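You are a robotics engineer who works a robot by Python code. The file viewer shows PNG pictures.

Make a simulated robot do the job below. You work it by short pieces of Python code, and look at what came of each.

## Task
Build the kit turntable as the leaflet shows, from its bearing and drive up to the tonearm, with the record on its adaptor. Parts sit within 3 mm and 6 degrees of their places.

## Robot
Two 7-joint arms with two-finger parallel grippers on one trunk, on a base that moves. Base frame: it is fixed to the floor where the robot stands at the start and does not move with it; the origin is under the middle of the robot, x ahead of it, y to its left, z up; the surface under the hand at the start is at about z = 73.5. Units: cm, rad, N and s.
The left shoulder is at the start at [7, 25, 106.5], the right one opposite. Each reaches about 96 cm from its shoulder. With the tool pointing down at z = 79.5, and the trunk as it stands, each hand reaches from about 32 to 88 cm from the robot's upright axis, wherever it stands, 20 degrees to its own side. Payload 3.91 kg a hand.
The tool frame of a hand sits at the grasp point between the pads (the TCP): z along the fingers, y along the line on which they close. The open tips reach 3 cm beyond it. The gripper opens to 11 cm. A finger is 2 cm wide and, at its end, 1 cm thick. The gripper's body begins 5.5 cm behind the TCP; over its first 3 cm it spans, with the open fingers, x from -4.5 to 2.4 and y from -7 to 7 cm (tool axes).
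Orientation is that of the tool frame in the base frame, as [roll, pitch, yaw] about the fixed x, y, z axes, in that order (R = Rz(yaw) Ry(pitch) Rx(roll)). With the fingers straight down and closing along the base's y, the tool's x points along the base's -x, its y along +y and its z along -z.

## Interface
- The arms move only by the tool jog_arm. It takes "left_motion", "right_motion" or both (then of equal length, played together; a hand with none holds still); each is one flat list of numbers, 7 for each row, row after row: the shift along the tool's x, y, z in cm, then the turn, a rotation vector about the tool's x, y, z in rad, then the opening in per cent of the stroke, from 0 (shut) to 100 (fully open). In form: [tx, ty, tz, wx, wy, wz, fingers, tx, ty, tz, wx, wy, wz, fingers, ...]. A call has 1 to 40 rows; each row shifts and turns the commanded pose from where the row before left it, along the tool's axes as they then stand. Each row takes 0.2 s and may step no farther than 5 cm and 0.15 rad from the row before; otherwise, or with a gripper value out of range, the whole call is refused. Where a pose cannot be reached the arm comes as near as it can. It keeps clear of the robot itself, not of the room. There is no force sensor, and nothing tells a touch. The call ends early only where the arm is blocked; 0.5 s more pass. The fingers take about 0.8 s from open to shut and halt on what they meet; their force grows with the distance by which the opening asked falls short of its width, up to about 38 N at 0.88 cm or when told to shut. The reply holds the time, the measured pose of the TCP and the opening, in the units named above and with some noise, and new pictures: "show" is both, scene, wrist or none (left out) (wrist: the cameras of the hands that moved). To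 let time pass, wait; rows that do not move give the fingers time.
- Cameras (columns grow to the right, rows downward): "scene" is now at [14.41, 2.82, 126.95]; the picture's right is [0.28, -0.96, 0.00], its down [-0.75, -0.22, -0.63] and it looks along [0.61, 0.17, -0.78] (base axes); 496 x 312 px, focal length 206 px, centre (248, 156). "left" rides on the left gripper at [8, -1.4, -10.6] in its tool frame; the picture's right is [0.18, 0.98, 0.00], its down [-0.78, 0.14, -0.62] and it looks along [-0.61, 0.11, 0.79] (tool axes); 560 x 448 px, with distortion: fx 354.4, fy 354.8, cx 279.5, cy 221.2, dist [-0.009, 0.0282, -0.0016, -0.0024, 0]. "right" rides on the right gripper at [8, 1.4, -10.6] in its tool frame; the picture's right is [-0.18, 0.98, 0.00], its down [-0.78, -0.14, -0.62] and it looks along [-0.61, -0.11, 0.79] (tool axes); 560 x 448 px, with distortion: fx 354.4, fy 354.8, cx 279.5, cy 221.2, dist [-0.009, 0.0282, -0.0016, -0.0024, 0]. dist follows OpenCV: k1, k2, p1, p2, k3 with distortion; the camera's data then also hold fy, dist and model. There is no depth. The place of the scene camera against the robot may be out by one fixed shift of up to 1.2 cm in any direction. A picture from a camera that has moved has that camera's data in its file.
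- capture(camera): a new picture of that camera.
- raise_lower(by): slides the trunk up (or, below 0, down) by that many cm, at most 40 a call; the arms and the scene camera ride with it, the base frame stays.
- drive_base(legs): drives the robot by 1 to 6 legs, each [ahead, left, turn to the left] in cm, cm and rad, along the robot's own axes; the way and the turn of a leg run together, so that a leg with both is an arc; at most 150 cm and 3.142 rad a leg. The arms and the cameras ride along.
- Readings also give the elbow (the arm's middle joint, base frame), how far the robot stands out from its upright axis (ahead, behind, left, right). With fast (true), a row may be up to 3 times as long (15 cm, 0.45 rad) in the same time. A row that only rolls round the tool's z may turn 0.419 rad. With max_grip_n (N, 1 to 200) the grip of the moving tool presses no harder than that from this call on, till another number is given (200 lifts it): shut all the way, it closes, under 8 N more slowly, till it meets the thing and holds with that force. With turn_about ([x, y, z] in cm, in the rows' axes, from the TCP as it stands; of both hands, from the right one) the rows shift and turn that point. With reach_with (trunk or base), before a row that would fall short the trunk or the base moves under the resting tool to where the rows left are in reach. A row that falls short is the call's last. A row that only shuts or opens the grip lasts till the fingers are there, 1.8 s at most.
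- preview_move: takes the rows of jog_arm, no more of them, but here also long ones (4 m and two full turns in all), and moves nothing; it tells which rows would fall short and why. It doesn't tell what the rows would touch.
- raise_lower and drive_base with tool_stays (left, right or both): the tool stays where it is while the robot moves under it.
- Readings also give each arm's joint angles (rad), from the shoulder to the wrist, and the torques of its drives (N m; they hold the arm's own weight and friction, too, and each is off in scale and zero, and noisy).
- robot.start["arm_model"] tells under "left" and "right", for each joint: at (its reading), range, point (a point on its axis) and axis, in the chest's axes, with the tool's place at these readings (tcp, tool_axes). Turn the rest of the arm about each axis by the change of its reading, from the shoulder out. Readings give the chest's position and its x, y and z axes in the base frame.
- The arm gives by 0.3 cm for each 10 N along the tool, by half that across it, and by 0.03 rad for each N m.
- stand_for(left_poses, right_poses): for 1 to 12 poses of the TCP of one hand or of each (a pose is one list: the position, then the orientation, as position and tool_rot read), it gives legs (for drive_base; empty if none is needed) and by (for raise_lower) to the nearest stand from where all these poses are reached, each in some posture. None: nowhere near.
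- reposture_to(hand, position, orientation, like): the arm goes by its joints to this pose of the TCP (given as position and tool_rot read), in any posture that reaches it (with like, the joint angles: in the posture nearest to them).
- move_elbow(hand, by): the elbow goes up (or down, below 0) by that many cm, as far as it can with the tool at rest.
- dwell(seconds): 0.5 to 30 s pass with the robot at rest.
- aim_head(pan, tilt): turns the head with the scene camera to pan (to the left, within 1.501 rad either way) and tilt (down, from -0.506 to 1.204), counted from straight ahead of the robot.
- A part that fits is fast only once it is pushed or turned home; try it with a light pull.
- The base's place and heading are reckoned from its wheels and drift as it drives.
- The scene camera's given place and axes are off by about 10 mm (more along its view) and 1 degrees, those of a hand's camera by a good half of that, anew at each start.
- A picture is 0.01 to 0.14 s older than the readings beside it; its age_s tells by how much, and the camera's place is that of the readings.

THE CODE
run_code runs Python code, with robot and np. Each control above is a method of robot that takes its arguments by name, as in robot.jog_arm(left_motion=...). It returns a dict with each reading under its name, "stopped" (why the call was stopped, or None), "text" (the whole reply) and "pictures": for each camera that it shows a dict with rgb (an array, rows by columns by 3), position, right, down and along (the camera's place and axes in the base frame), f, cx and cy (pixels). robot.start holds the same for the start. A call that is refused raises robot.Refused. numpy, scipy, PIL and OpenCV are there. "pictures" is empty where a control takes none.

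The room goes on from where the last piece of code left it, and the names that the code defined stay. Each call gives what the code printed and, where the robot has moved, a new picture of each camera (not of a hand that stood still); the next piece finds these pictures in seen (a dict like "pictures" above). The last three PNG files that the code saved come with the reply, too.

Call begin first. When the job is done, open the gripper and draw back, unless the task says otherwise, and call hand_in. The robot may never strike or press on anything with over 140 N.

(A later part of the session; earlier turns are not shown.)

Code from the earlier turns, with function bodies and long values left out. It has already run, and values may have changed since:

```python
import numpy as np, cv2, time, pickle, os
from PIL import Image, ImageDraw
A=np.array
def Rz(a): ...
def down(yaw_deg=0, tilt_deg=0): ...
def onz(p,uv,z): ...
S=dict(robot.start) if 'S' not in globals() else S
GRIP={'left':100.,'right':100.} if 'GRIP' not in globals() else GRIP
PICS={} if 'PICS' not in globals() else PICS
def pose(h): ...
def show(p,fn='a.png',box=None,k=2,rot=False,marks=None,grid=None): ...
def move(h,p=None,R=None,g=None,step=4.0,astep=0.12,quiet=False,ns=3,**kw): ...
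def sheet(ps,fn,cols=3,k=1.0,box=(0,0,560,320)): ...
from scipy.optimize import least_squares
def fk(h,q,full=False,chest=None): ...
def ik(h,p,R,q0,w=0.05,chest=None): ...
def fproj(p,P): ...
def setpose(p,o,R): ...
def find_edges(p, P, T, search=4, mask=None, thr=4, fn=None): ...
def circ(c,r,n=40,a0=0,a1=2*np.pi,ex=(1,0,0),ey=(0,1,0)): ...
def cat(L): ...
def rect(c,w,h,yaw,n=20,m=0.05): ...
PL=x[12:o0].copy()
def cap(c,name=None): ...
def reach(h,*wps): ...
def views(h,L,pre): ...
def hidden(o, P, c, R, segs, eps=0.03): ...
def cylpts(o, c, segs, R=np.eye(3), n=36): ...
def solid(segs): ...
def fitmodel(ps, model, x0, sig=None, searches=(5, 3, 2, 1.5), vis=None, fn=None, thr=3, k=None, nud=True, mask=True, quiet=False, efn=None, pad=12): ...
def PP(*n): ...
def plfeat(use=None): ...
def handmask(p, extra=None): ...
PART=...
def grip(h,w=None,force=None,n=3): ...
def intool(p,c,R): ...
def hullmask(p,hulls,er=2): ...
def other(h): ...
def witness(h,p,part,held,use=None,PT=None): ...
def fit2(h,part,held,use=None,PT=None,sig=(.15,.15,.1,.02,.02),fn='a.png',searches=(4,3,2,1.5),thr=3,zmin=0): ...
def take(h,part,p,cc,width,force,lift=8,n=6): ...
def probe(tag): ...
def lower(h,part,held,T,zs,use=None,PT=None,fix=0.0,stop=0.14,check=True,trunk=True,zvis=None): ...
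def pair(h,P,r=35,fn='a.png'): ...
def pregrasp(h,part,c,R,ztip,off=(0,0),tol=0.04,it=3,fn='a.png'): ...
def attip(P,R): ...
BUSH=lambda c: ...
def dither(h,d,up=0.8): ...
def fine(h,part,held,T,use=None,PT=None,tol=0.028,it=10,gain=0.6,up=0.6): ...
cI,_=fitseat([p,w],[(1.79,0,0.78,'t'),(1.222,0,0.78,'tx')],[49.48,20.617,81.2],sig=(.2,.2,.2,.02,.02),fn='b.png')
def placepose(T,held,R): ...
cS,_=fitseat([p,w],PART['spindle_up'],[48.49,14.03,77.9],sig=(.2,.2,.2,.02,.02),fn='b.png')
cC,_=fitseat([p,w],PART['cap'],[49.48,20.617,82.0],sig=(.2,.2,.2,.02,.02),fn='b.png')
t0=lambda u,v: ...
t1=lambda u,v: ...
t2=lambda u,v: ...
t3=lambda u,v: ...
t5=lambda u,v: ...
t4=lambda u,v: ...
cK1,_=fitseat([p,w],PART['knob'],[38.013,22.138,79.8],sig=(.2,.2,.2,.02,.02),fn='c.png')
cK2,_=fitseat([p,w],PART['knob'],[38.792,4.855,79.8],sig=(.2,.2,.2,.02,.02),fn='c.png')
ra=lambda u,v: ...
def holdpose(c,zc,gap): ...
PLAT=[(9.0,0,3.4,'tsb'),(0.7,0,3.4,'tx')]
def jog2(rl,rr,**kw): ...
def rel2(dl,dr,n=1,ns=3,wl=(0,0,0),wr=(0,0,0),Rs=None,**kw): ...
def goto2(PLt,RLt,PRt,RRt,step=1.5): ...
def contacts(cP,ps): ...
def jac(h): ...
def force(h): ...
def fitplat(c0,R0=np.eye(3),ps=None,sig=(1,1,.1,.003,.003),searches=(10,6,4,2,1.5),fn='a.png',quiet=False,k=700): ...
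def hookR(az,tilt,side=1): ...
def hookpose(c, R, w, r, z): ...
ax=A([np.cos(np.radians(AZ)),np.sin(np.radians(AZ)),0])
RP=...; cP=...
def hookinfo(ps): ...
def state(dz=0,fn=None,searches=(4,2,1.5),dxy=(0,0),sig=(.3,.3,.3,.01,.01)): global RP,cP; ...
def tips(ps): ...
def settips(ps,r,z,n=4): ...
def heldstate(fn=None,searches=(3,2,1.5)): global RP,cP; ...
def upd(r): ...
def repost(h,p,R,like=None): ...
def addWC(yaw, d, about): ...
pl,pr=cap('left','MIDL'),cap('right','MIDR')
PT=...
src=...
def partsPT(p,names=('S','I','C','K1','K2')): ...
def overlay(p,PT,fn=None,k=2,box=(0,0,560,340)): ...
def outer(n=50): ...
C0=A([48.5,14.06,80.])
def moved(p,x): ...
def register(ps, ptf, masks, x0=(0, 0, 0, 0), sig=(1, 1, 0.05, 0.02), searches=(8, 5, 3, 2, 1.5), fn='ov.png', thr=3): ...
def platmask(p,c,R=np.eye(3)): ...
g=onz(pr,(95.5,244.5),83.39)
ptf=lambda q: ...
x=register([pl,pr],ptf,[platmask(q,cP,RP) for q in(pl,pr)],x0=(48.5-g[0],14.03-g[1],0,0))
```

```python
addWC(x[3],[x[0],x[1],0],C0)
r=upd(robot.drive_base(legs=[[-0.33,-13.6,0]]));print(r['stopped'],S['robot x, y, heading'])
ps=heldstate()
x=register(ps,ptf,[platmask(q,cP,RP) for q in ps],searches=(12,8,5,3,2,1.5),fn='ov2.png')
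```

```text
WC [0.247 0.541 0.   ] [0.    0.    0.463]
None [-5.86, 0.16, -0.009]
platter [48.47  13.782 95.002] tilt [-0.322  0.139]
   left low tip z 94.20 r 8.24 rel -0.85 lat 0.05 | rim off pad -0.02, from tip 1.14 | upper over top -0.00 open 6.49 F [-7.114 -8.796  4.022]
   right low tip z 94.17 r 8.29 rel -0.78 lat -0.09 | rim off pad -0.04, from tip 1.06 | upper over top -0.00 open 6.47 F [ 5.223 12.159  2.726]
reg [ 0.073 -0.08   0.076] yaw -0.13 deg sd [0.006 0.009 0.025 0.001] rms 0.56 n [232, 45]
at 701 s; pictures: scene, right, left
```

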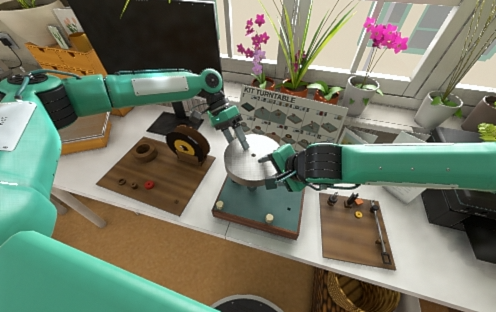

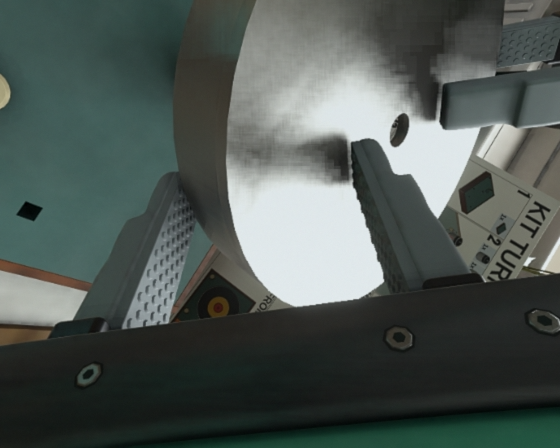

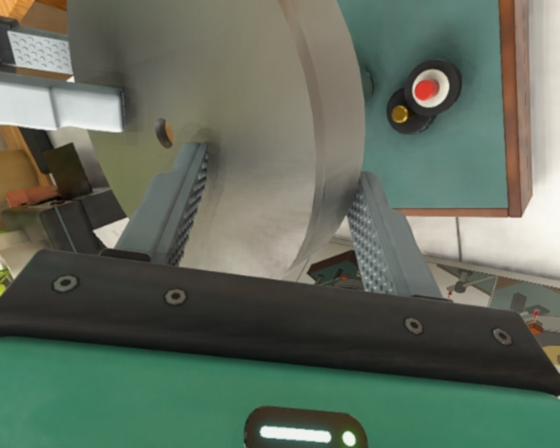

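```python
addWC(x[3],[x[0],x[1],0],C0)
def pst(fn='ov.png',searches=(4,3,2,1.5),apply=False,fn2=None):
    ps=heldstate(fn2);x=register(ps,ptf,[platmask(q,cP,RP) for q in ps],searches=searches,fn=fn,sig=(.3,.3,.05,.003))
    c=Rz(x[3])@(cP-C0)+C0+x[:3];print('=> platter true',c,'off',c[:2]-[48.5,14.06])
    if apply: addWC(x[3],[x[0],x[1],0],C0)
    return c,ps
r=upd(robot.raise_lower(by=-7.0));print(r['stopped'])
c,ps=pst('a.png',apply=True)
```

```text
WC [0.29  0.567 0.   ] [0.    0.    0.337]
None
platter [48.534 13.896 88.094] tilt [-0.384  0.129]
   left low tip z 87.25 r 8.21 rel -0.90 lat -0.04 | rim off pad -0.00, from tip 1.20 | upper over top -0.05 open 6.49 F [ -5.837 -12.173   2.244]
   right low tip z 87.31 r 8.30 rel -0.73 lat 0.01 | rim off pad -0.07, from tip 1.01 | upper over top 0.04 open 6.47 F [ 5.606 11.718  2.941]
reg [-0.019 -0.025  0.022] yaw 0.38 deg sd [0.004 0.004 0.011 0.   ] rms 0.52 n [191, 102]
=> platter true [48.516 13.871 88.115] off [ 0.016 -0.189]
WC [0.361 0.223 0.   ] [0.    0.    0.717]
at 703 s; pictures: scene, right, left
```

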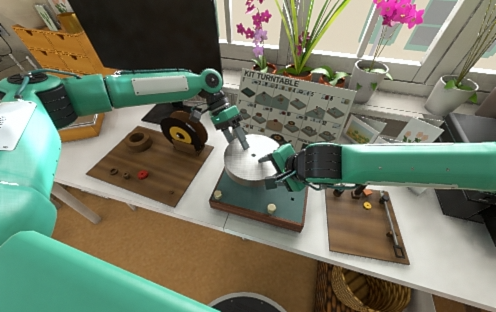

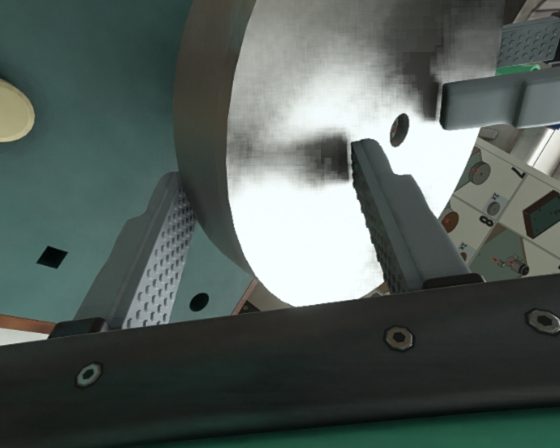

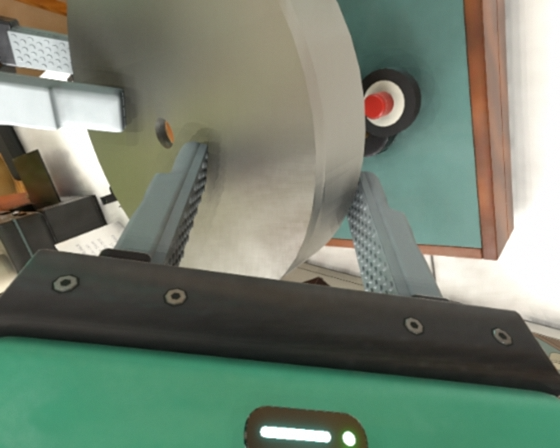

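```python
rel2([-0.02,0.15,0],[-0.02,0.15,0],n=2)
r=upd(robot.raise_lower(by=-3.5));print(r['stopped'])
c,ps=pst('ov3.png',apply=True)
Image.open('ov3.png').save('c.png')
```

```text
None
platter [48.503 13.985 84.47 ] tilt [-0.274  0.246]
   left low tip z 83.64 r 8.23 rel -0.88 lat -0.05 | rim off pad -0.00, from tip 1.17 | upper over top -0.03 open 6.49 F [ -6.101 -11.878   2.953]
   right low tip z 83.67 r 8.32 rel -0.75 lat 0.01 | rim off pad -0.04, from tip 1.01 | upper over top 0.02 open 6.47 F [ 4.522 11.031  3.459]
reg [-0.009  0.063  0.133] yaw 0.01 deg sd [0.01  0.006 0.021 0.001] rms 0.59 n [53, 52]
=> platter true [48.494 14.048 84.603] off [-0.006 -0.012]
WC [0.355 0.277 0.   ] [0.    0.    0.728]
at 705 s; pictures: scene, right, left
```

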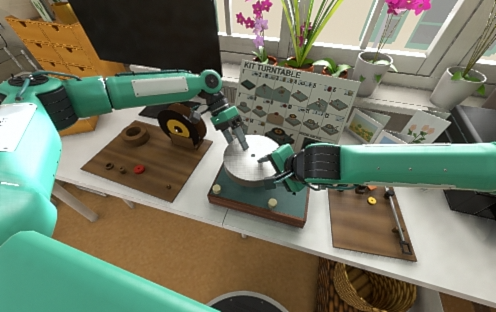

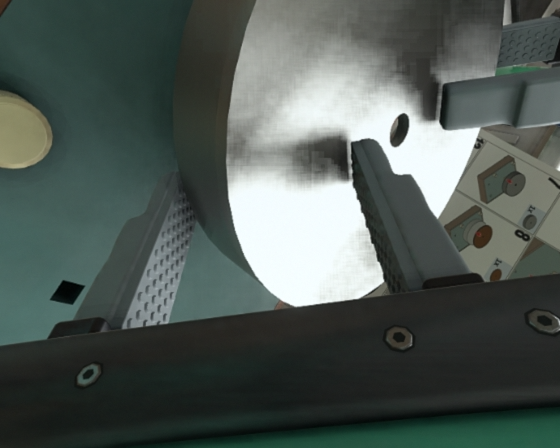

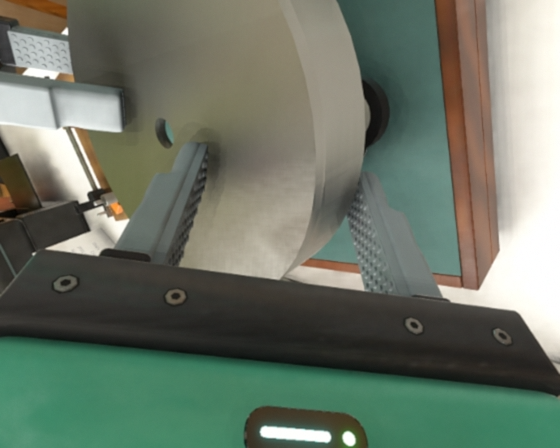

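```python
def holepair(fn='a.png',r=40):
    ims=[]
    for k in('left','right'):
        q=cap(k);u,v=fproj(q,cP+[0,0,3.6])[0];ims.append(show(q,None,box=(u-r,v-r,u+r,v+r),k=350/r).rotate(90 if k=='left' else -90))
    sheet(ims,fn,cols=2)
for dz in(-1.4,-0.45,-0.45):
    r=upd(robot.raise_lower(by=dz));c,ps=pst(None,searches=(3,2,1.5))
    if min(force('left')[2],force('right')[2])<-3: print('check');break
holepair()
```

```text
platter [48.465 14.096 83.019] tilt [-0.232  0.249]
   left low tip z 82.28 r 8.33 rel -0.79 lat 0.08 | rim off pad 0.01, from tip 1.03 | upper over top 0.05 open 6.49 F [ -5.91  -11.764   2.846]
   right low tip z 82.18 r 8.37 rel -0.80 lat -0.07 | rim off pad 0.03, from tip 1.01 | upper over top -0.02 open 6.47 F [4.247 9.307 3.23 ]
reg [0.028 0.039 0.035] yaw 0.04 deg sd [0.021 0.017 0.033 0.002] rms 0.53 n [7, 56]
=> platter true [48.492 14.135 83.054] off [-0.008  0.075]
platter [48.525 14.087 82.718] tilt [-0.449  0.228]
   left low tip z 82.00 r 8.22 rel -0.79 lat -0.06 | rim off pad -0.07, from tip 1.11 | upper over top 0.06 open 6.49 F [ -7.749 -11.295   3.892]
   right low tip z 81.81 r 8.29 rel -0.83 lat 0.03 | rim off pad -0.00, from tip 1.09 | upper over top -0.06 open 6.47 F [4.655 9.985 3.149]
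reg [-0.01  -0.039 -0.023] yaw 0.27 deg sd [0.015 0.009 0.029 0.001] rms 0.66 n [27, 58]
=> platter true [48.515 14.048 82.695] off [ 0.015 -0.012]
platter [48.555 14.066 82.18 ] tilt [-0.337  0.245]
   left low tip z 81.40 r 8.29 rel -0.84 lat 0.00 | rim off pad 0.01, from tip 1.10 | upper over top 0.01 open 6.49 F [-8.398 -9.467  5.594]
   right low tip z 81.35 r 8.35 rel -0.77 lat -0.01 | rim off pad 0.00, from tip 1.01 | upper over top 0.00 open 6.47 F [4.694 8.033 4.872]
reg [ 0.06  -0.076  0.068] yaw -0.35 deg sd [0.015 0.009 0.028 0.001] rms 0.60 n [19, 58]
=> platter true [48.615 13.99  82.249] off [ 0.115 -0.07 ]
at 707 s; pictures: scene, right, left, a.png
```

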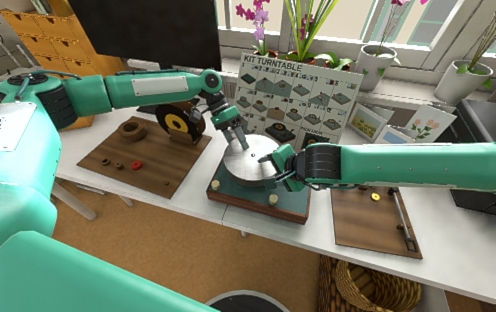

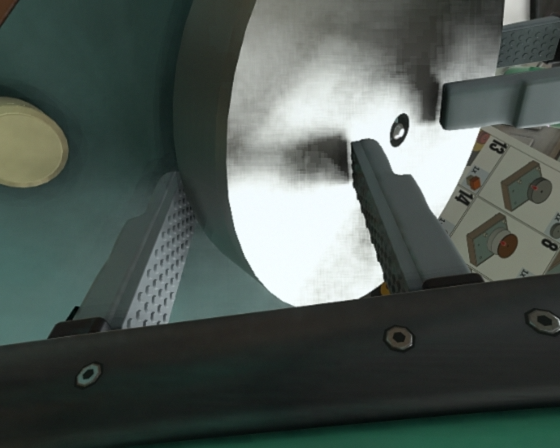

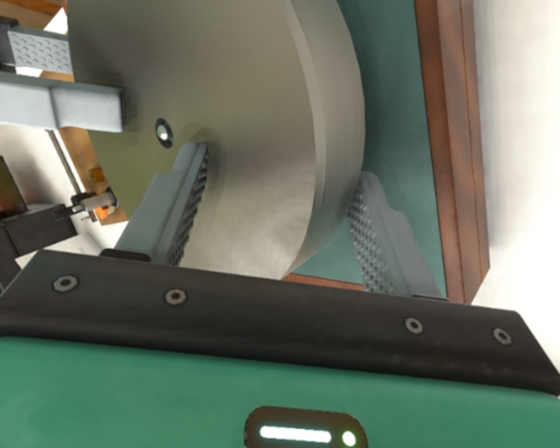

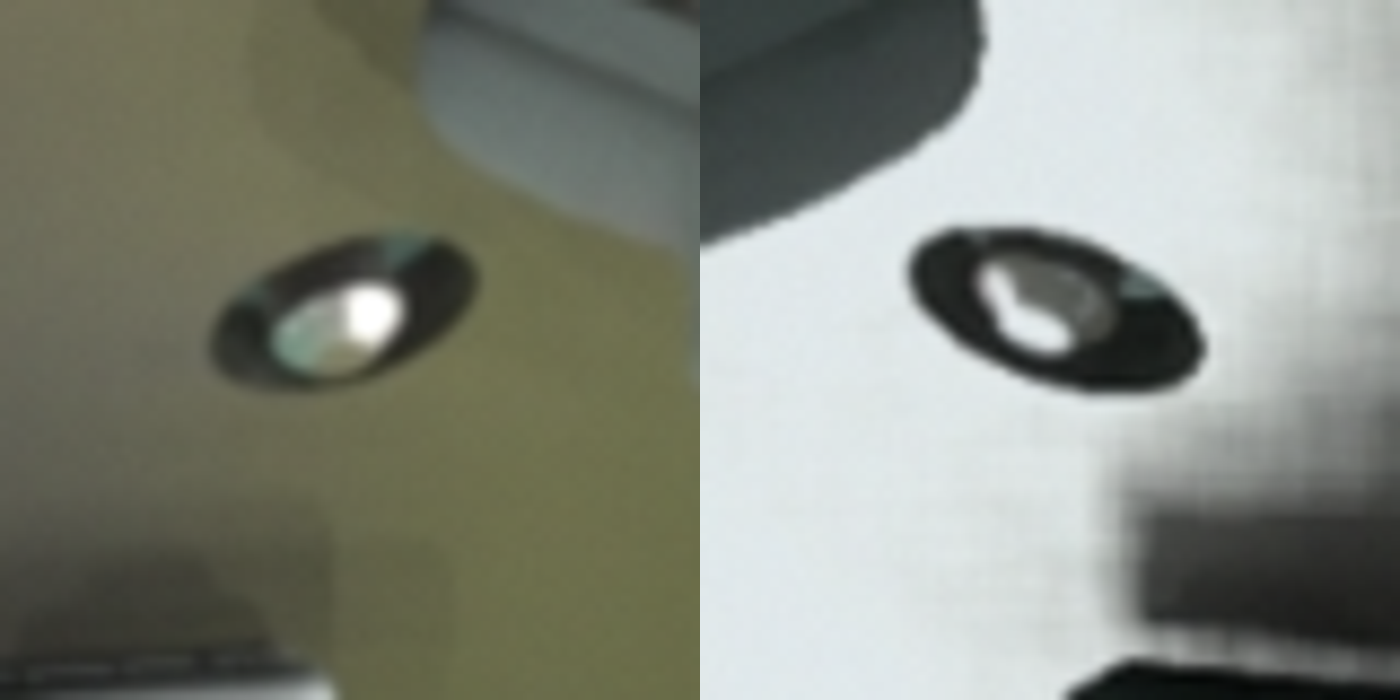

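```python
rel2([-0.03,0.08,0],[-0.03,0.08,0],n=1)
for dz in(-0.35,-0.35):
    r=upd(robot.raise_lower(by=dz));c,ps=pst(None,searches=(3,2,1.5))
    if min(force('left')[2],force('right')[2])<-2: print('check');break
holepair()
```

```text
platter [48.572 14.159 81.801] tilt [-0.233  0.241]
   left low tip z 81.05 r 8.29 rel -0.80 lat 0.00 | rim off pad -0.02, from tip 1.07 | upper over top 0.05 open 6.49 F [ -7.213 -11.837   3.157]
   right low tip z 80.95 r 8.34 rel -0.81 lat -0.01 | rim off pad 0.02, from tip 1.04 | upper over top -0.03 open 6.47 F [ 5.54  11.43   3.799]
reg [-0.002 -0.041  0.085] yaw -0.27 deg sd [0.017 0.01  0.03  0.001] rms 0.55 n [18, 59]
=> platter true [48.57  14.118 81.886] off [0.07  0.058]
platter [48.544 14.2   81.494] tilt [-0.274  0.133]
   left low tip z 80.74 r 8.24 rel -0.80 lat 0.04 | rim off pad -0.05, from tip 1.10 | upper over top 0.05 open 6.49 F [ -7.431 -11.985   3.043]
   right low tip z 80.65 r 8.29 rel -0.80 lat -0.05 | rim off pad -0.02, from tip 1.07 | upper over top -0.03 open 6.47 F [ 5.411 10.945  3.205]
reg [-0.074 -0.09   0.075] yaw -0.13 deg sd [0.015 0.009 0.026 0.001] rms 0.48 n [17, 60]
=> platter true [48.471 14.11  81.569] off [-0.029  0.05 ]
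at 709 s; pictures: scene, right, left, a.png
```

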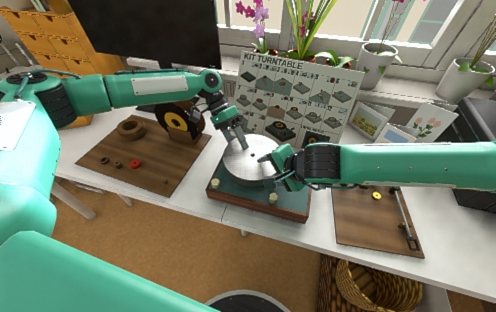

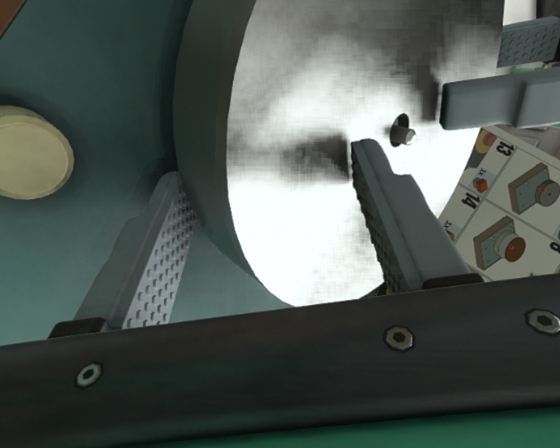

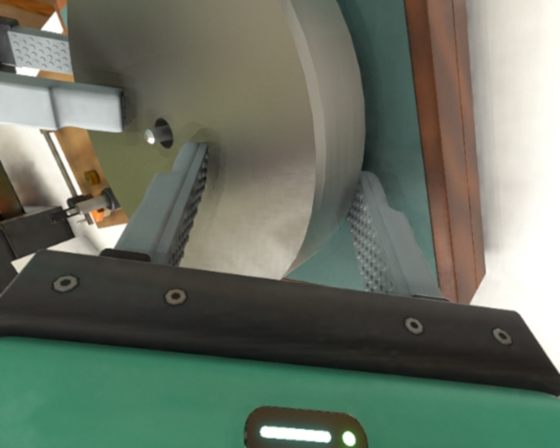

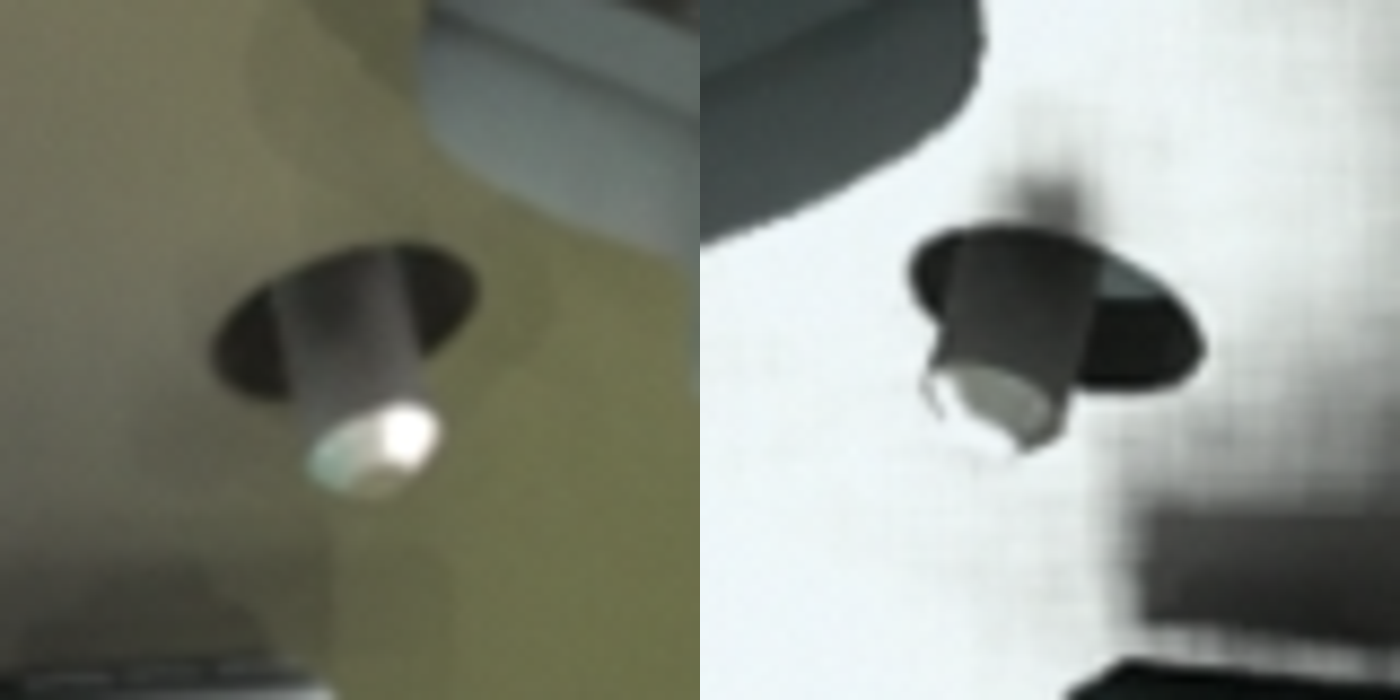

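```python
def pinfit(ps=None,fn='a.png',x0=None):
    ps=[cap('left'),cap('right')] if ps is None else ps
    for a in ps: a['mask']=handmask(a)
    top=cP+RP[:,2]*3.4
    def mo(x,q):
        c=top+x[:3];pc=c+[x[3],x[4],0];h=x[5]
        P1,T1=circ(c,0.70,48);v=~hidden(q['position'],P1,pc,np.eye(3),[(0.4,-0.3,h)])
        P2,T2=cylpts(q['position'],pc,[(0.331,0.0,h-0.08,'s')])
        P3,T3=circ(pc+[0,0,h],0.26,24)
        return np.vstack([P1,P2,P2+[0,0,0.02],P3]),np.vstack([T1,T2,T2,T3])
    def vi(x,q,P):
        c=top+x[:3];pc=c+[x[3],x[4],0];v=np.ones(len(P),bool);v[:48]=~hidden(q['position'],P[:48],pc,np.eye(3),[(0.42,-0.3,x[5]+.05)]);return v
    x,_=fitmodel(ps,mo,[0,0,0,0,-0.15,85.68-top[2]] if x0 is None else x0,(.1,.1,.1,.3,.3,.2),(4,3,2,1.5),vi,fn,k=600,quiet=True)
    print('pin - hole',x[3:5],'pin height',x[5]);return x
x=pinfit()
```

```text
pin - hole [-0.004 -0.209] pin height 0.6091406302928716
at 709 s; pictures: a.png
```

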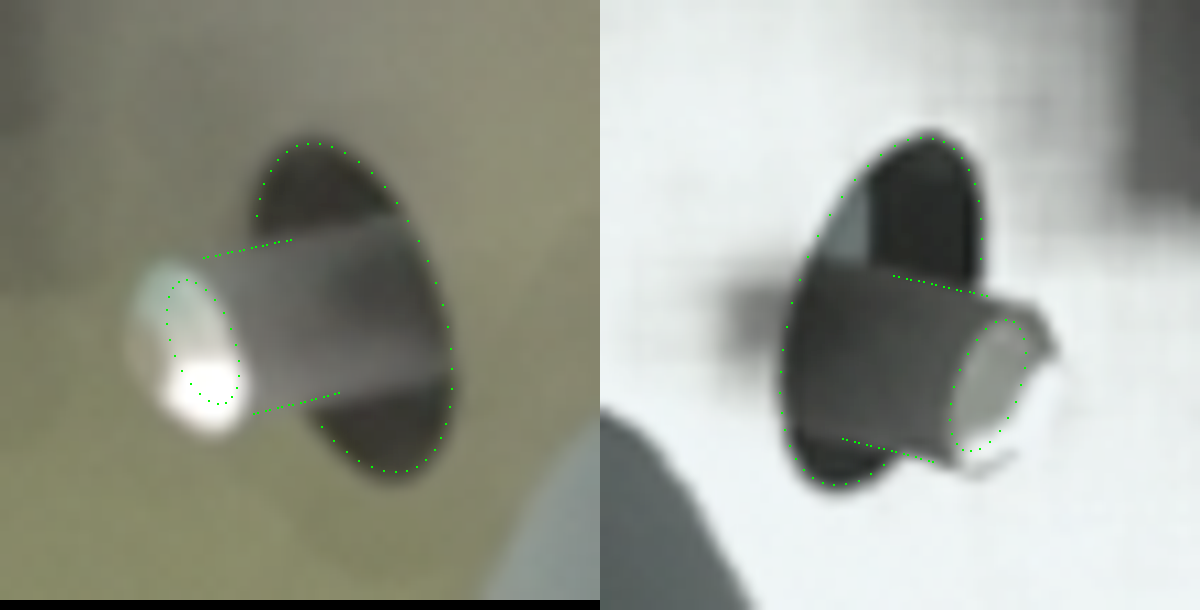

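```python
rel2([0,-0.14,0],[0,-0.14,0],n=1)
r=upd(robot.raise_lower(by=-0.25));c,ps=pst(None,searches=(3,2,1.5))
x=pinfit(ps,x0=[0,0,0,0,-0.08,0.86])
```

```text
platter [48.507 14.013 81.212] tilt [-0.331  0.218]
   left low tip z 80.37 r 8.25 rel -0.90 lat 0.03 | rim off pad 0.03, from tip 1.17 | upper over top -0.05 open 6.49 F [ -7.67  -10.38    3.925]
   right low tip z 80.45 r 8.33 rel -0.70 lat -0.07 | rim off pad -0.06, from tip 0.97 | upper over top 0.07 open 6.47 F [ 5.54  11.08   4.174]
reg [-0.099  0.023 -0.002] yaw 0.03 deg sd [0.017 0.017 0.021 0.002] rms 0.58 n [3, 66]
=> platter true [48.408 14.036 81.21 ] off [-0.092 -0.024]
pin - hole [ 0.042 -0.061] pin height 0.8987313108875443
at 711 s; pictures: scene, a.png
```

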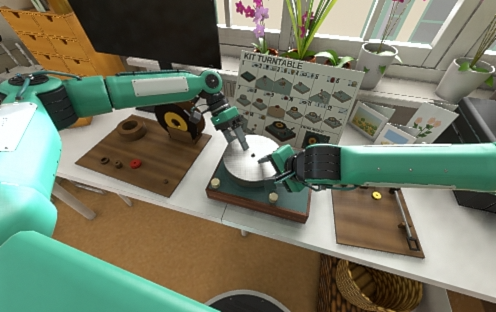

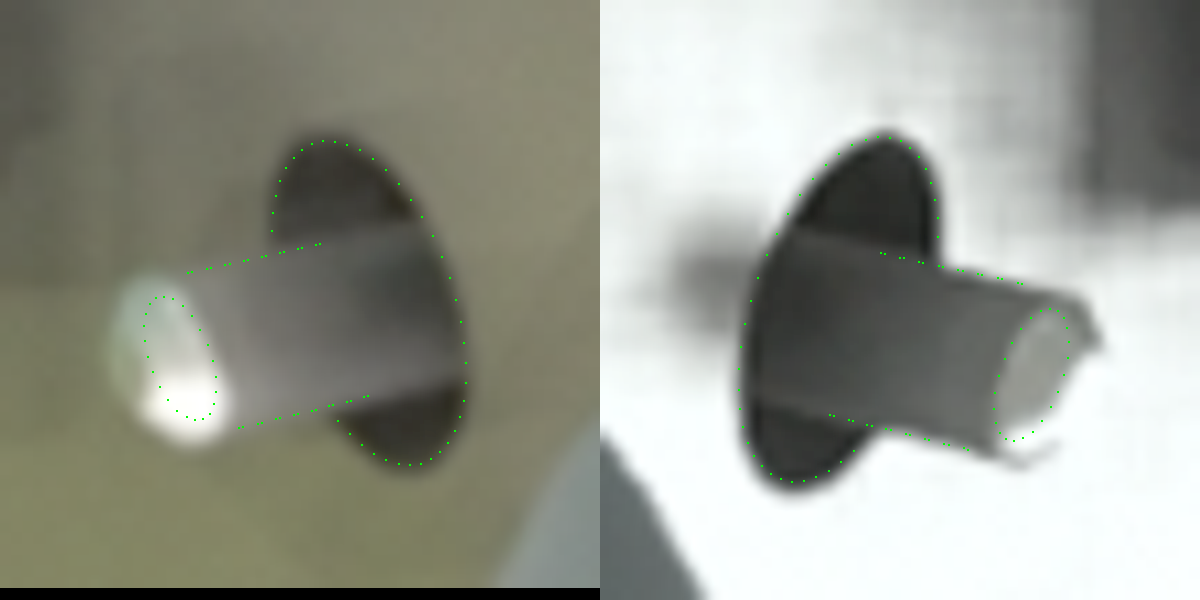

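```python
print(ax,GRIP)
rel2(0.2*ax,-0.2*ax,n=1,ns=4,max_grip_n=9)
ps=heldstate();x=pinfit(ps,x0=[0,0,0,0.04,-0.06,0.9])
```

```text
[0.5   0.866 0.   ] {'left': 54.090909090909086, 'right': 54.090909090909086}
platter [48.503 14.039 81.225] tilt [-0.347  0.009]
   left low tip z 80.42 r 8.32 rel -0.85 lat 0.05 | rim off pad 0.04, from tip 1.09 | upper over top -0.00 open 6.52 F [-5.356 -5.34   3.775]
   right low tip z 80.42 r 8.37 rel -0.76 lat -0.04 | rim off pad 0.01, from tip 0.99 | upper over top 0.03 open 6.51 F [2.789 3.027 5.061]
pin - hole [ 0.046 -0.047] pin height 0.8911691837786955
at 712 s; pictures: scene, a.png
```

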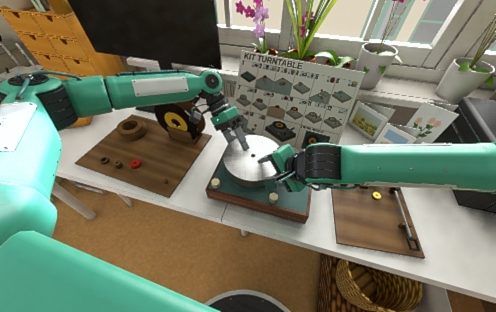

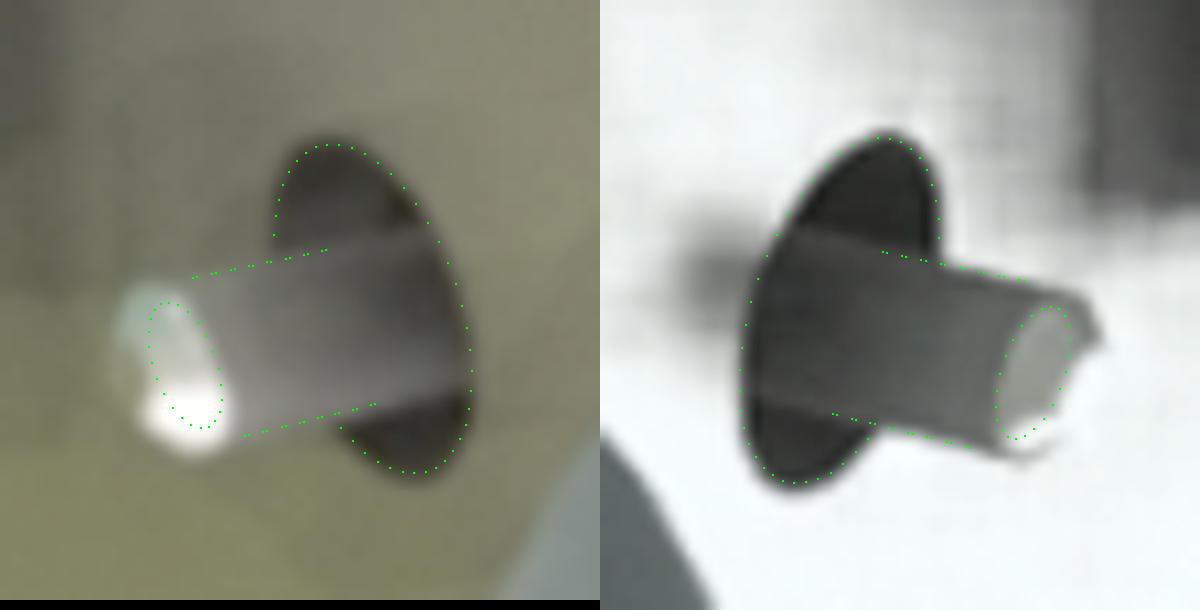

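```python
g=GRIP['left'];Rl,Rr=pose('left')[1],pose('right')[1]
rl=[list(Rl.T@(d*ax))+[0,0,0,g] for d in(0.6,1.2,0,0,0,0)];rr=[list(Rr.T@(-d*ax))+[0,0,0,g] for d in(0.6,1.2,0,0,0,0)]
jog2(rl,rr)
ps=state(-0.7,fn='b.png',searches=(8,4,2,1.5),sig=(.3,.3,.3,.03,.03));holepair()
```

```text
platter [48.459 13.964 80.603] tilt [-0.51   0.269]
   left low tip z 80.63 r 9.64 rel -0.07 lat 0.03 | rim off pad 0.53, from tip -0.36 | upper over top 0.43 open 6.01 F [-1.403  1.515  1.808]
   right low tip z 80.62 r 9.88 rel 0.12 lat 0.07 | rim off pad 0.61, from tip -0.65 | upper over top 0.55 open 6.04 F [ 0.082 -0.724  1.129]
at 713 s; pictures: scene, right, left, b.png, a.png
```

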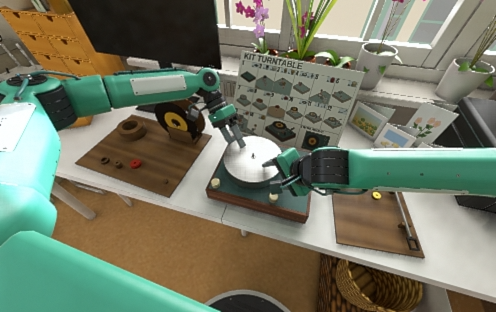

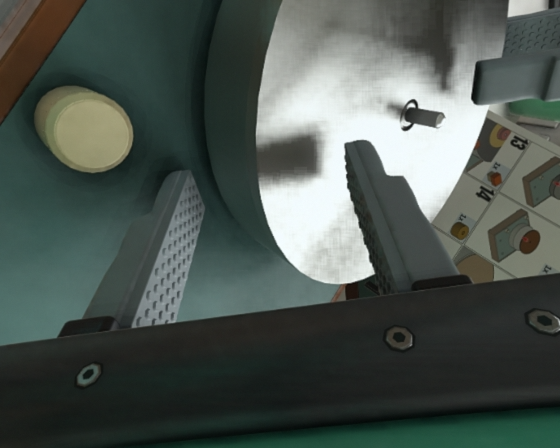

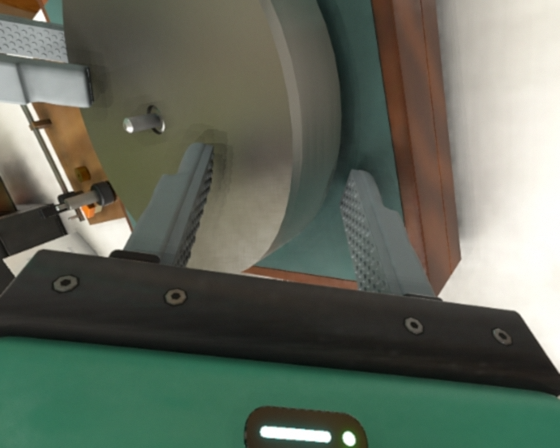

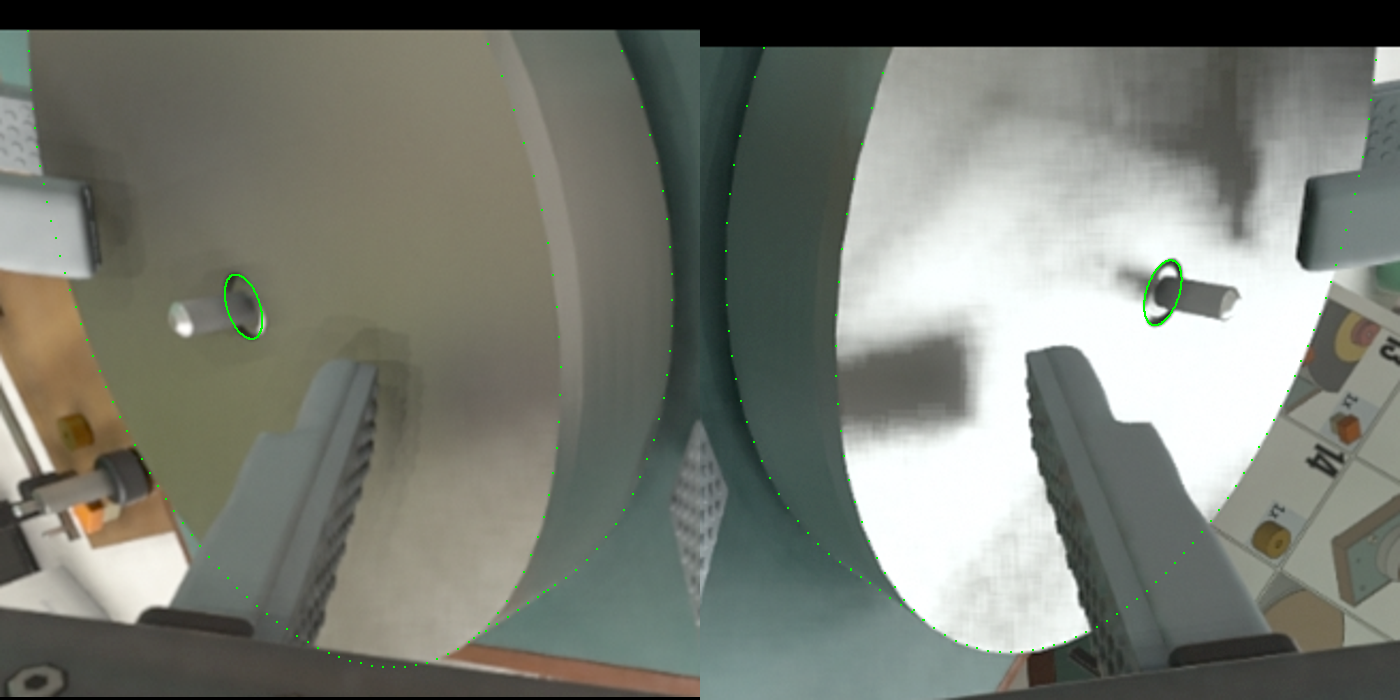

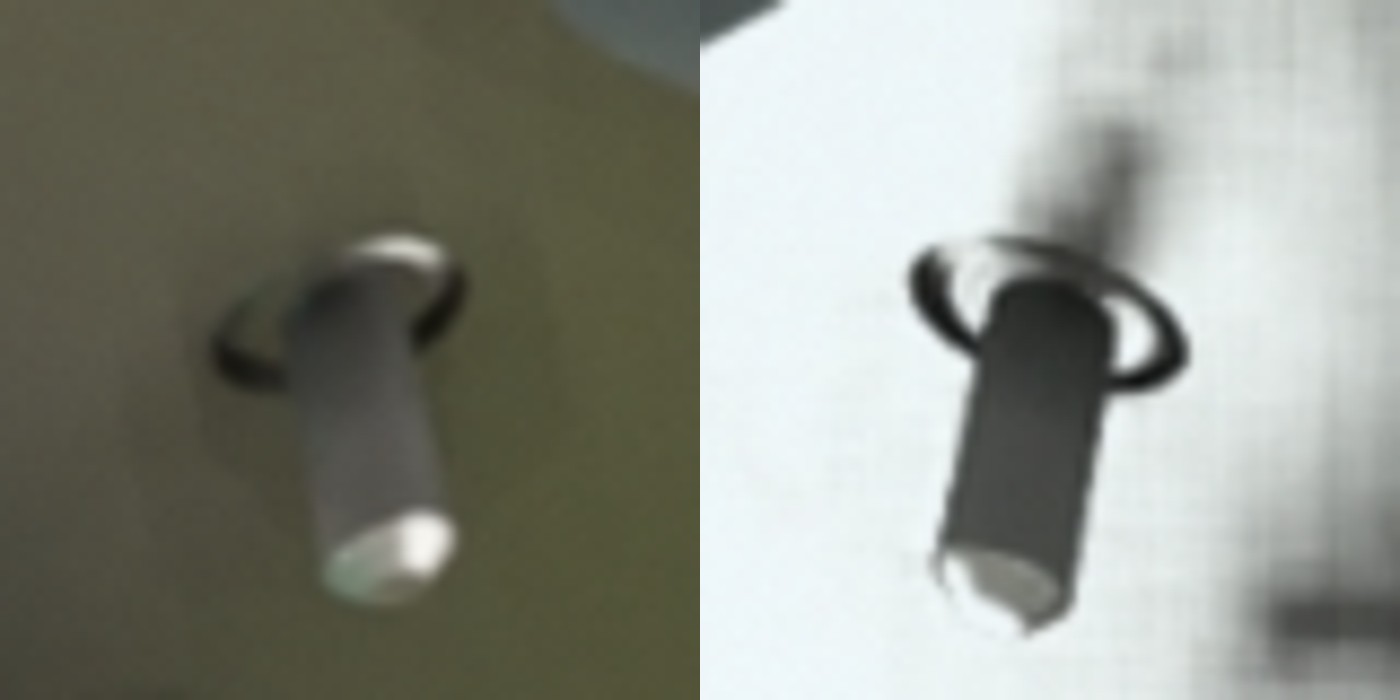

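```python
rel2(1.5*ax+[0,0,2.5],-1.5*ax+[0,0,2.5],n=2,ns=0,max_grip_n=200)
rel2(3*ax+[0,0,5],-3*ax+[0,0,5],n=3)
grip('left',11);grip('right',11)
ps=[cap('left','PLT0'),cap('right','PLT1')]
x=register(ps,lambda q:cat([plfeat(('piv','sq','rect')),partsPT(q,('K1','K2'))]),[platmask(q,cP,RP) for q in ps],searches=(3,2,1.5),fn='b.png',sig=(.3,.3,.05,.003))
c,R,_=fitplat(cP,RP,[moved(q,x) for q in ps],sig=(.3,.3,.3,.03,.03),searches=(4,2,1.5))
print(S['left_joint angles'],S['right_joint angles'],S['chest position'])
```

```text
open 10.99
open 11.01
reg [-0.001 -0.041 -0.007] yaw -0.07 deg sd [0.008 0.005 0.011 0.001] rms 0.61 n [107, 204]
fit [-0.012 -0.038  0.014  0.003  0.003] sd [0.016 0.017 0.017 0.001 0.001] rms 0.58 n [226, 229]
platter [48.447 13.926 80.617] tilt [-0.673  0.082]
[1.539, 0.876, -1.614, 1.447, 2.257, -1.477, -0.003] [1.703, 0.576, -1.822, 2.244, -2.119, 0.826, -0.712] [ -4.753   0.132 110.67 ]
at 718 s; pictures: scene, right, left, a.png
```

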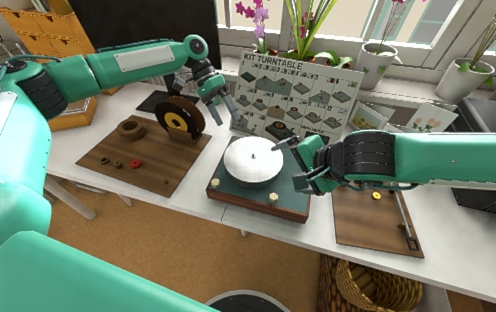

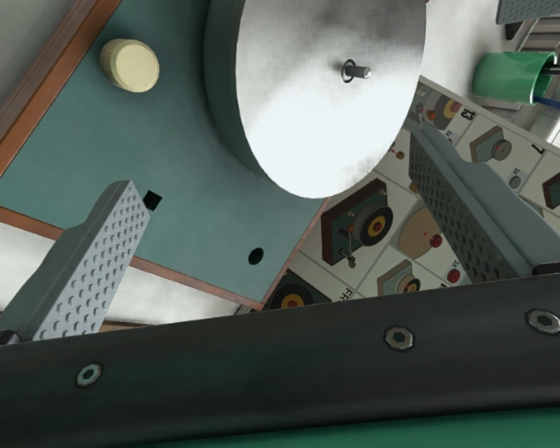

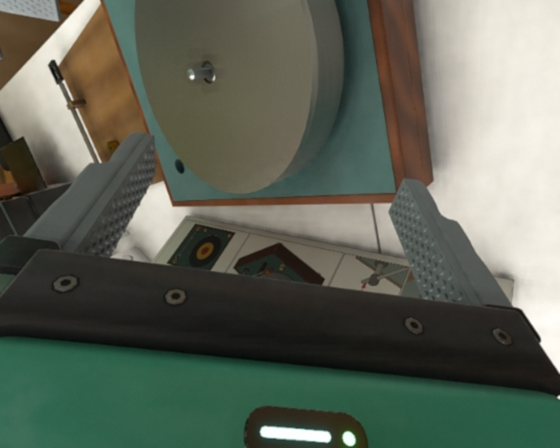

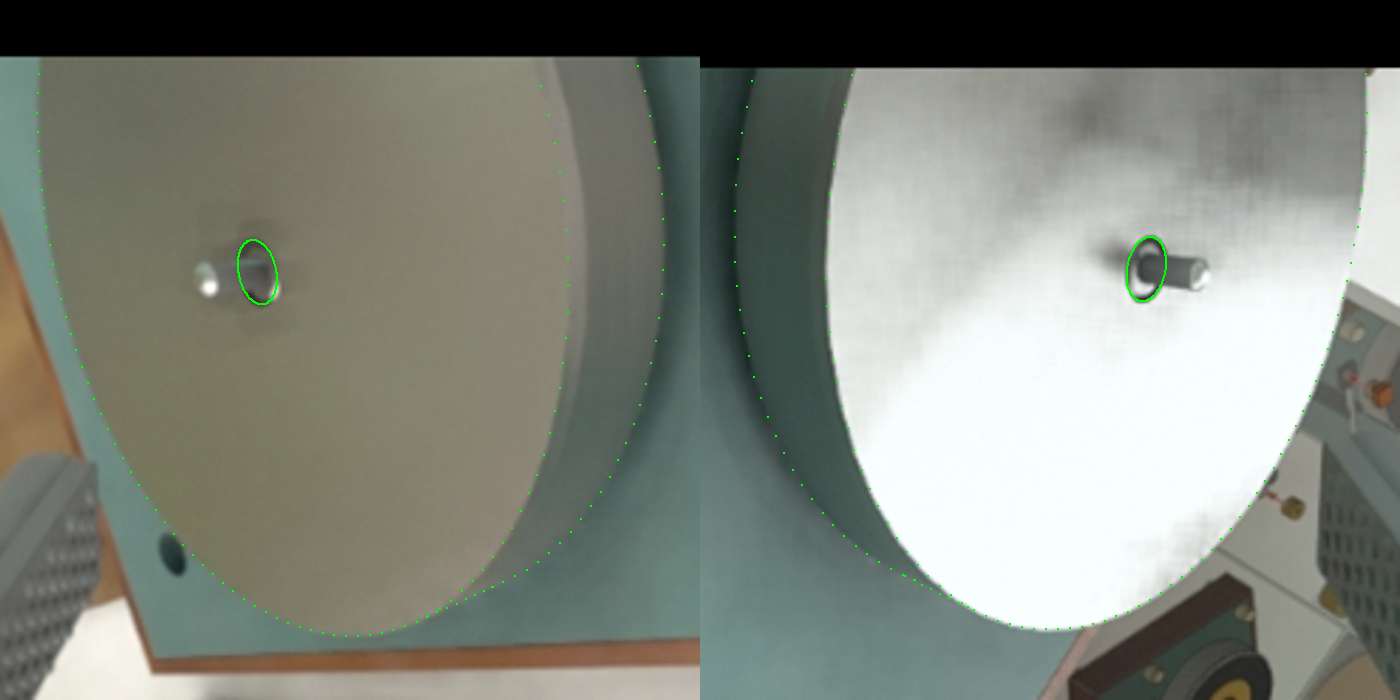

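```python
addWC(x[3]*0,[x[0],x[1],0],C0);cPL,RPL=c,R
qs=PP('MIDL','MIDR')
c0=A([48.806,26.757,94.917+3.4])
def mo(x,q):
    return cat([circ(c0+x[:3],x[3],48),circ(c0+x[:3]-[0,0,x[4]],x[5],48)])
def vi(x,q,P):
    o=q['position'];c=c0+x[:3];t=(c[2]-o[2])/(P[:,2]-o[2]);Q=o+(P-o)*t[:,None];v=np.linalg.norm(Q-c,axis=1)<x[3]-0.08;v[:48]=True;return v
for q in qs: q['mask']=np.ones((448,560),np.uint8)
for th in(0.5,0.6): fitmodel(qs,mo,[0,0,0,0.7,th,0.7],(.1,.1,.05,.05,.2,.01),(3,2,1.5),vi,'a.png',k=600)
```

```text
WC [0.354 0.235 0.   ] [0.    0.    0.728]
fit [-0.035  0.024  0.018  0.733  0.557  0.7  ] sd [0.018 0.02  0.017 0.005 0.011 0.01 ] rms 0.45 n [56, 59]
fit [-0.035  0.024  0.018  0.733  0.557  0.7  ] sd [0.018 0.02  0.017 0.005 0.011 0.01 ] rms 0.45 n [56, 59]
at 718 s; pictures: a.png
```

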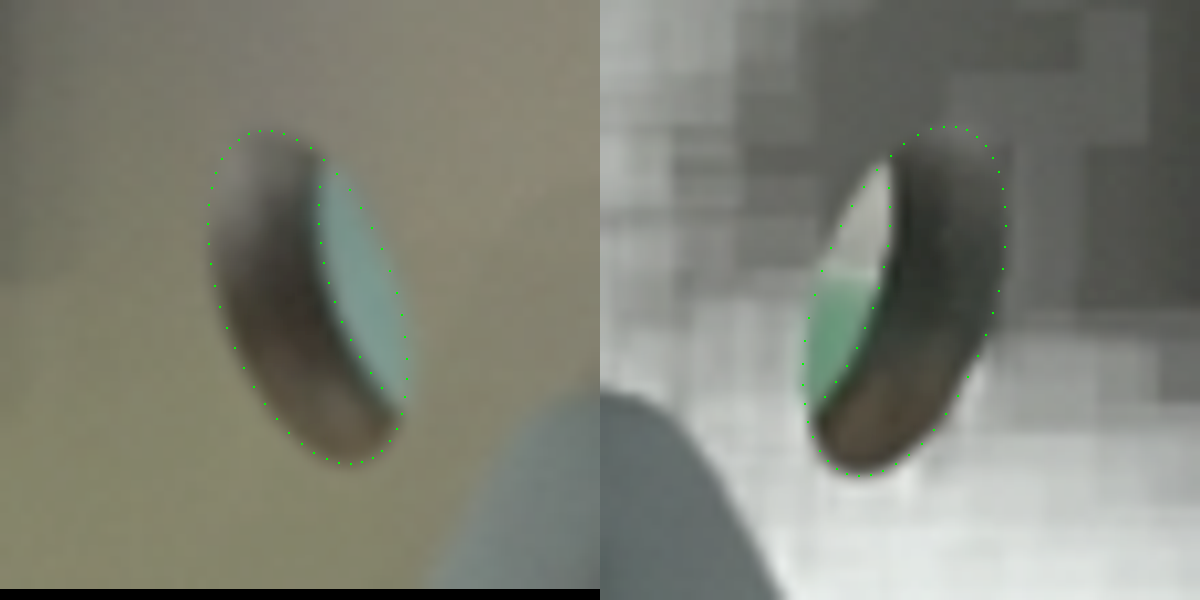

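```python
for h in('left','right'): print(h,pose(h)[0],S[h+'_elbow'])
rel2(2*ax+[0,0,8],-2*ax+[0,0,8],n=3)
for h,P,R in(('right',[42,-12,102],down(10,0)),('left',[44,36,104],down(-10,0))):
    print(h,reach(h,(P,R)))
    q,e=ik(h,A(P,float),R,S[h+'_joint angles']);print(q,e,fk(h,q,True)[2][3])
print(S['left_joint angles'],S['right_joint angles'])
print([ (k,np.round(PICS[k]['q'],2)) for k in('TR0','RK0') if k in PICS])
```

```text
left [55.505 25.829 92.29 ] [ 28.8  54.9 109.7]
right [41.538  1.93  92.26 ] [ 36.5 -45.4 114.8]
right True
[ 1.931  0.657 -1.691  2.056 -1.273  1.532 -1.937] 0.00018669642007216686 [ 33.082 -47.956 121.853]
left True
[ 1.874  1.187 -1.59   1.993  1.784 -1.76   0.647] 0.00012661983754466577 [ 17.875  61.222 115.614]
[1.656, 0.873, -1.585, 1.386, 2.313, -1.616, 0.037] [1.874, 0.642, -1.74, 2.292, -1.85, 0.86, -0.801]
[('TR0', array([ 1.62,  1.01, -1.66,  2.37, -1.58,  1.52, -1.78])), ('RK0', array([ 1.41,  0.78, -1.55,  1.47,  1.9 , -1.48, -1.62]))]
at 719 s; pictures: scene, right, left
```

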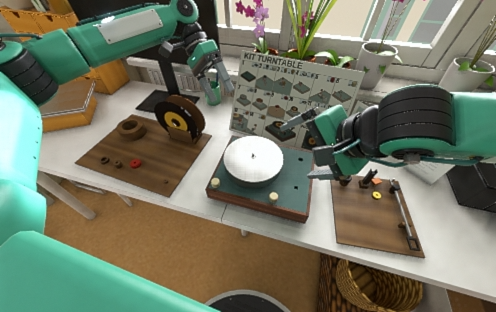

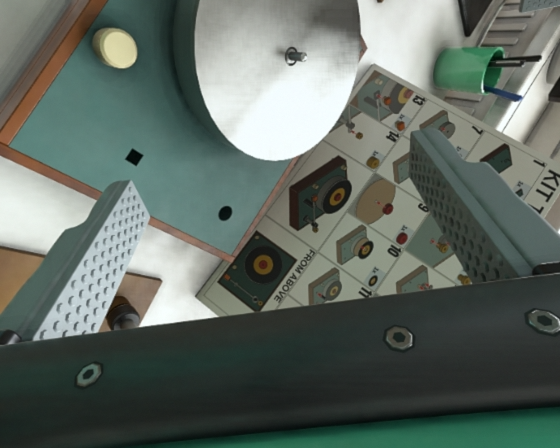

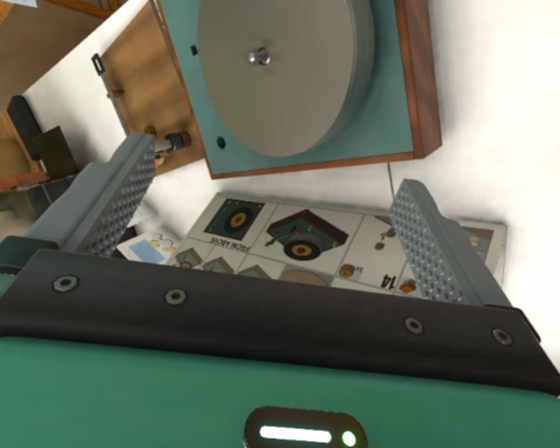

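```python
move('right',[44,-12,102],down(10,0));move('left',[46,34,104],down(-10,0))
R1=views('right',[(10,0,[45,-2,100]),(25,10,[44,4,102]),(0,20,[44,-2,100])],'GR')
move('right',[44,-18,102],down(10,0),quiet=True)
R2=views('left',[(-10,0,[45,24,100]),(-25,10,[44,18,102]),(0,20,[44,24,100])],'GL')
ptf2=lambda q:cat([plfeat(('piv','sq','rect')),partsPT(q,('K1','K2'))])
for qs in(R1,R2,R1+R2): x=register(qs,ptf2,[platmask(q,cPL,RPL) for q in qs],searches=(4,3,2,1.5),fn='b.png' if len(qs)>3 else None,sig=(.3,.3,.2,.01))
```

```text
right at [ 43.983 -12.022 102.03 ] err [ 0.017  0.022 -0.03 ] [ 0.213 -0.021  0.357] open 11.01
left at [ 45.626  34.223 104.02 ] err [ 0.374 -0.223 -0.02 ] [-0.08   0.072  0.135] open 10.99
GR0 10 0 [45, -2, 100] [ 37.2 -38.2 124.3] [1.974, 0.382, -1.791, 1.866, -1.234, 1.41, -1.901]
GR1 25 10 [44, 4, 102] [ 37.8 -34.4 126. ] [1.995, 0.283, -1.733, 1.885, -1.358, 1.332, -2.005]
GR2 0 20 [44, -2, 100] [ 35.8 -38.2 127.7] [2.063, 0.38, -1.857, 2.084, -1.578, 1.302, -1.452]
GL0 -10 0 [45, 24, 100] [ 26.1  55.8 118.3] [1.899, 0.932, -1.731, 2.042, 1.785, -1.576, 0.913]
GL1 -25 10 [44, 18, 102] [ 27.4  53.7 119.8] [1.929, 0.853, -1.672, 2.133, 1.724, -1.471, 0.836]
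GL2 0 20 [44, 24, 100] [ 23.   58.1 118.2] [1.937, 1.023, -1.747, 2.278, 1.47, -1.442, 1.253]
reg [0.018 0.005 0.017] yaw -0.24 deg sd [0.015 0.005 0.021 0.001] rms 0.67 n [111, 98, 74]
reg [ 0.007 -0.026 -0.078] yaw -0.15 deg sd [0.014 0.007 0.014 0.001] rms 0.58 n [53, 122, 57]
reg [ 0.025 -0.004 -0.032] yaw -0.25 deg sd [0.009 0.004 0.011 0.   ] rms 0.67 n [110, 98, 73, 55, 122, 57]
at 735 s; pictures: scene, right, left
```

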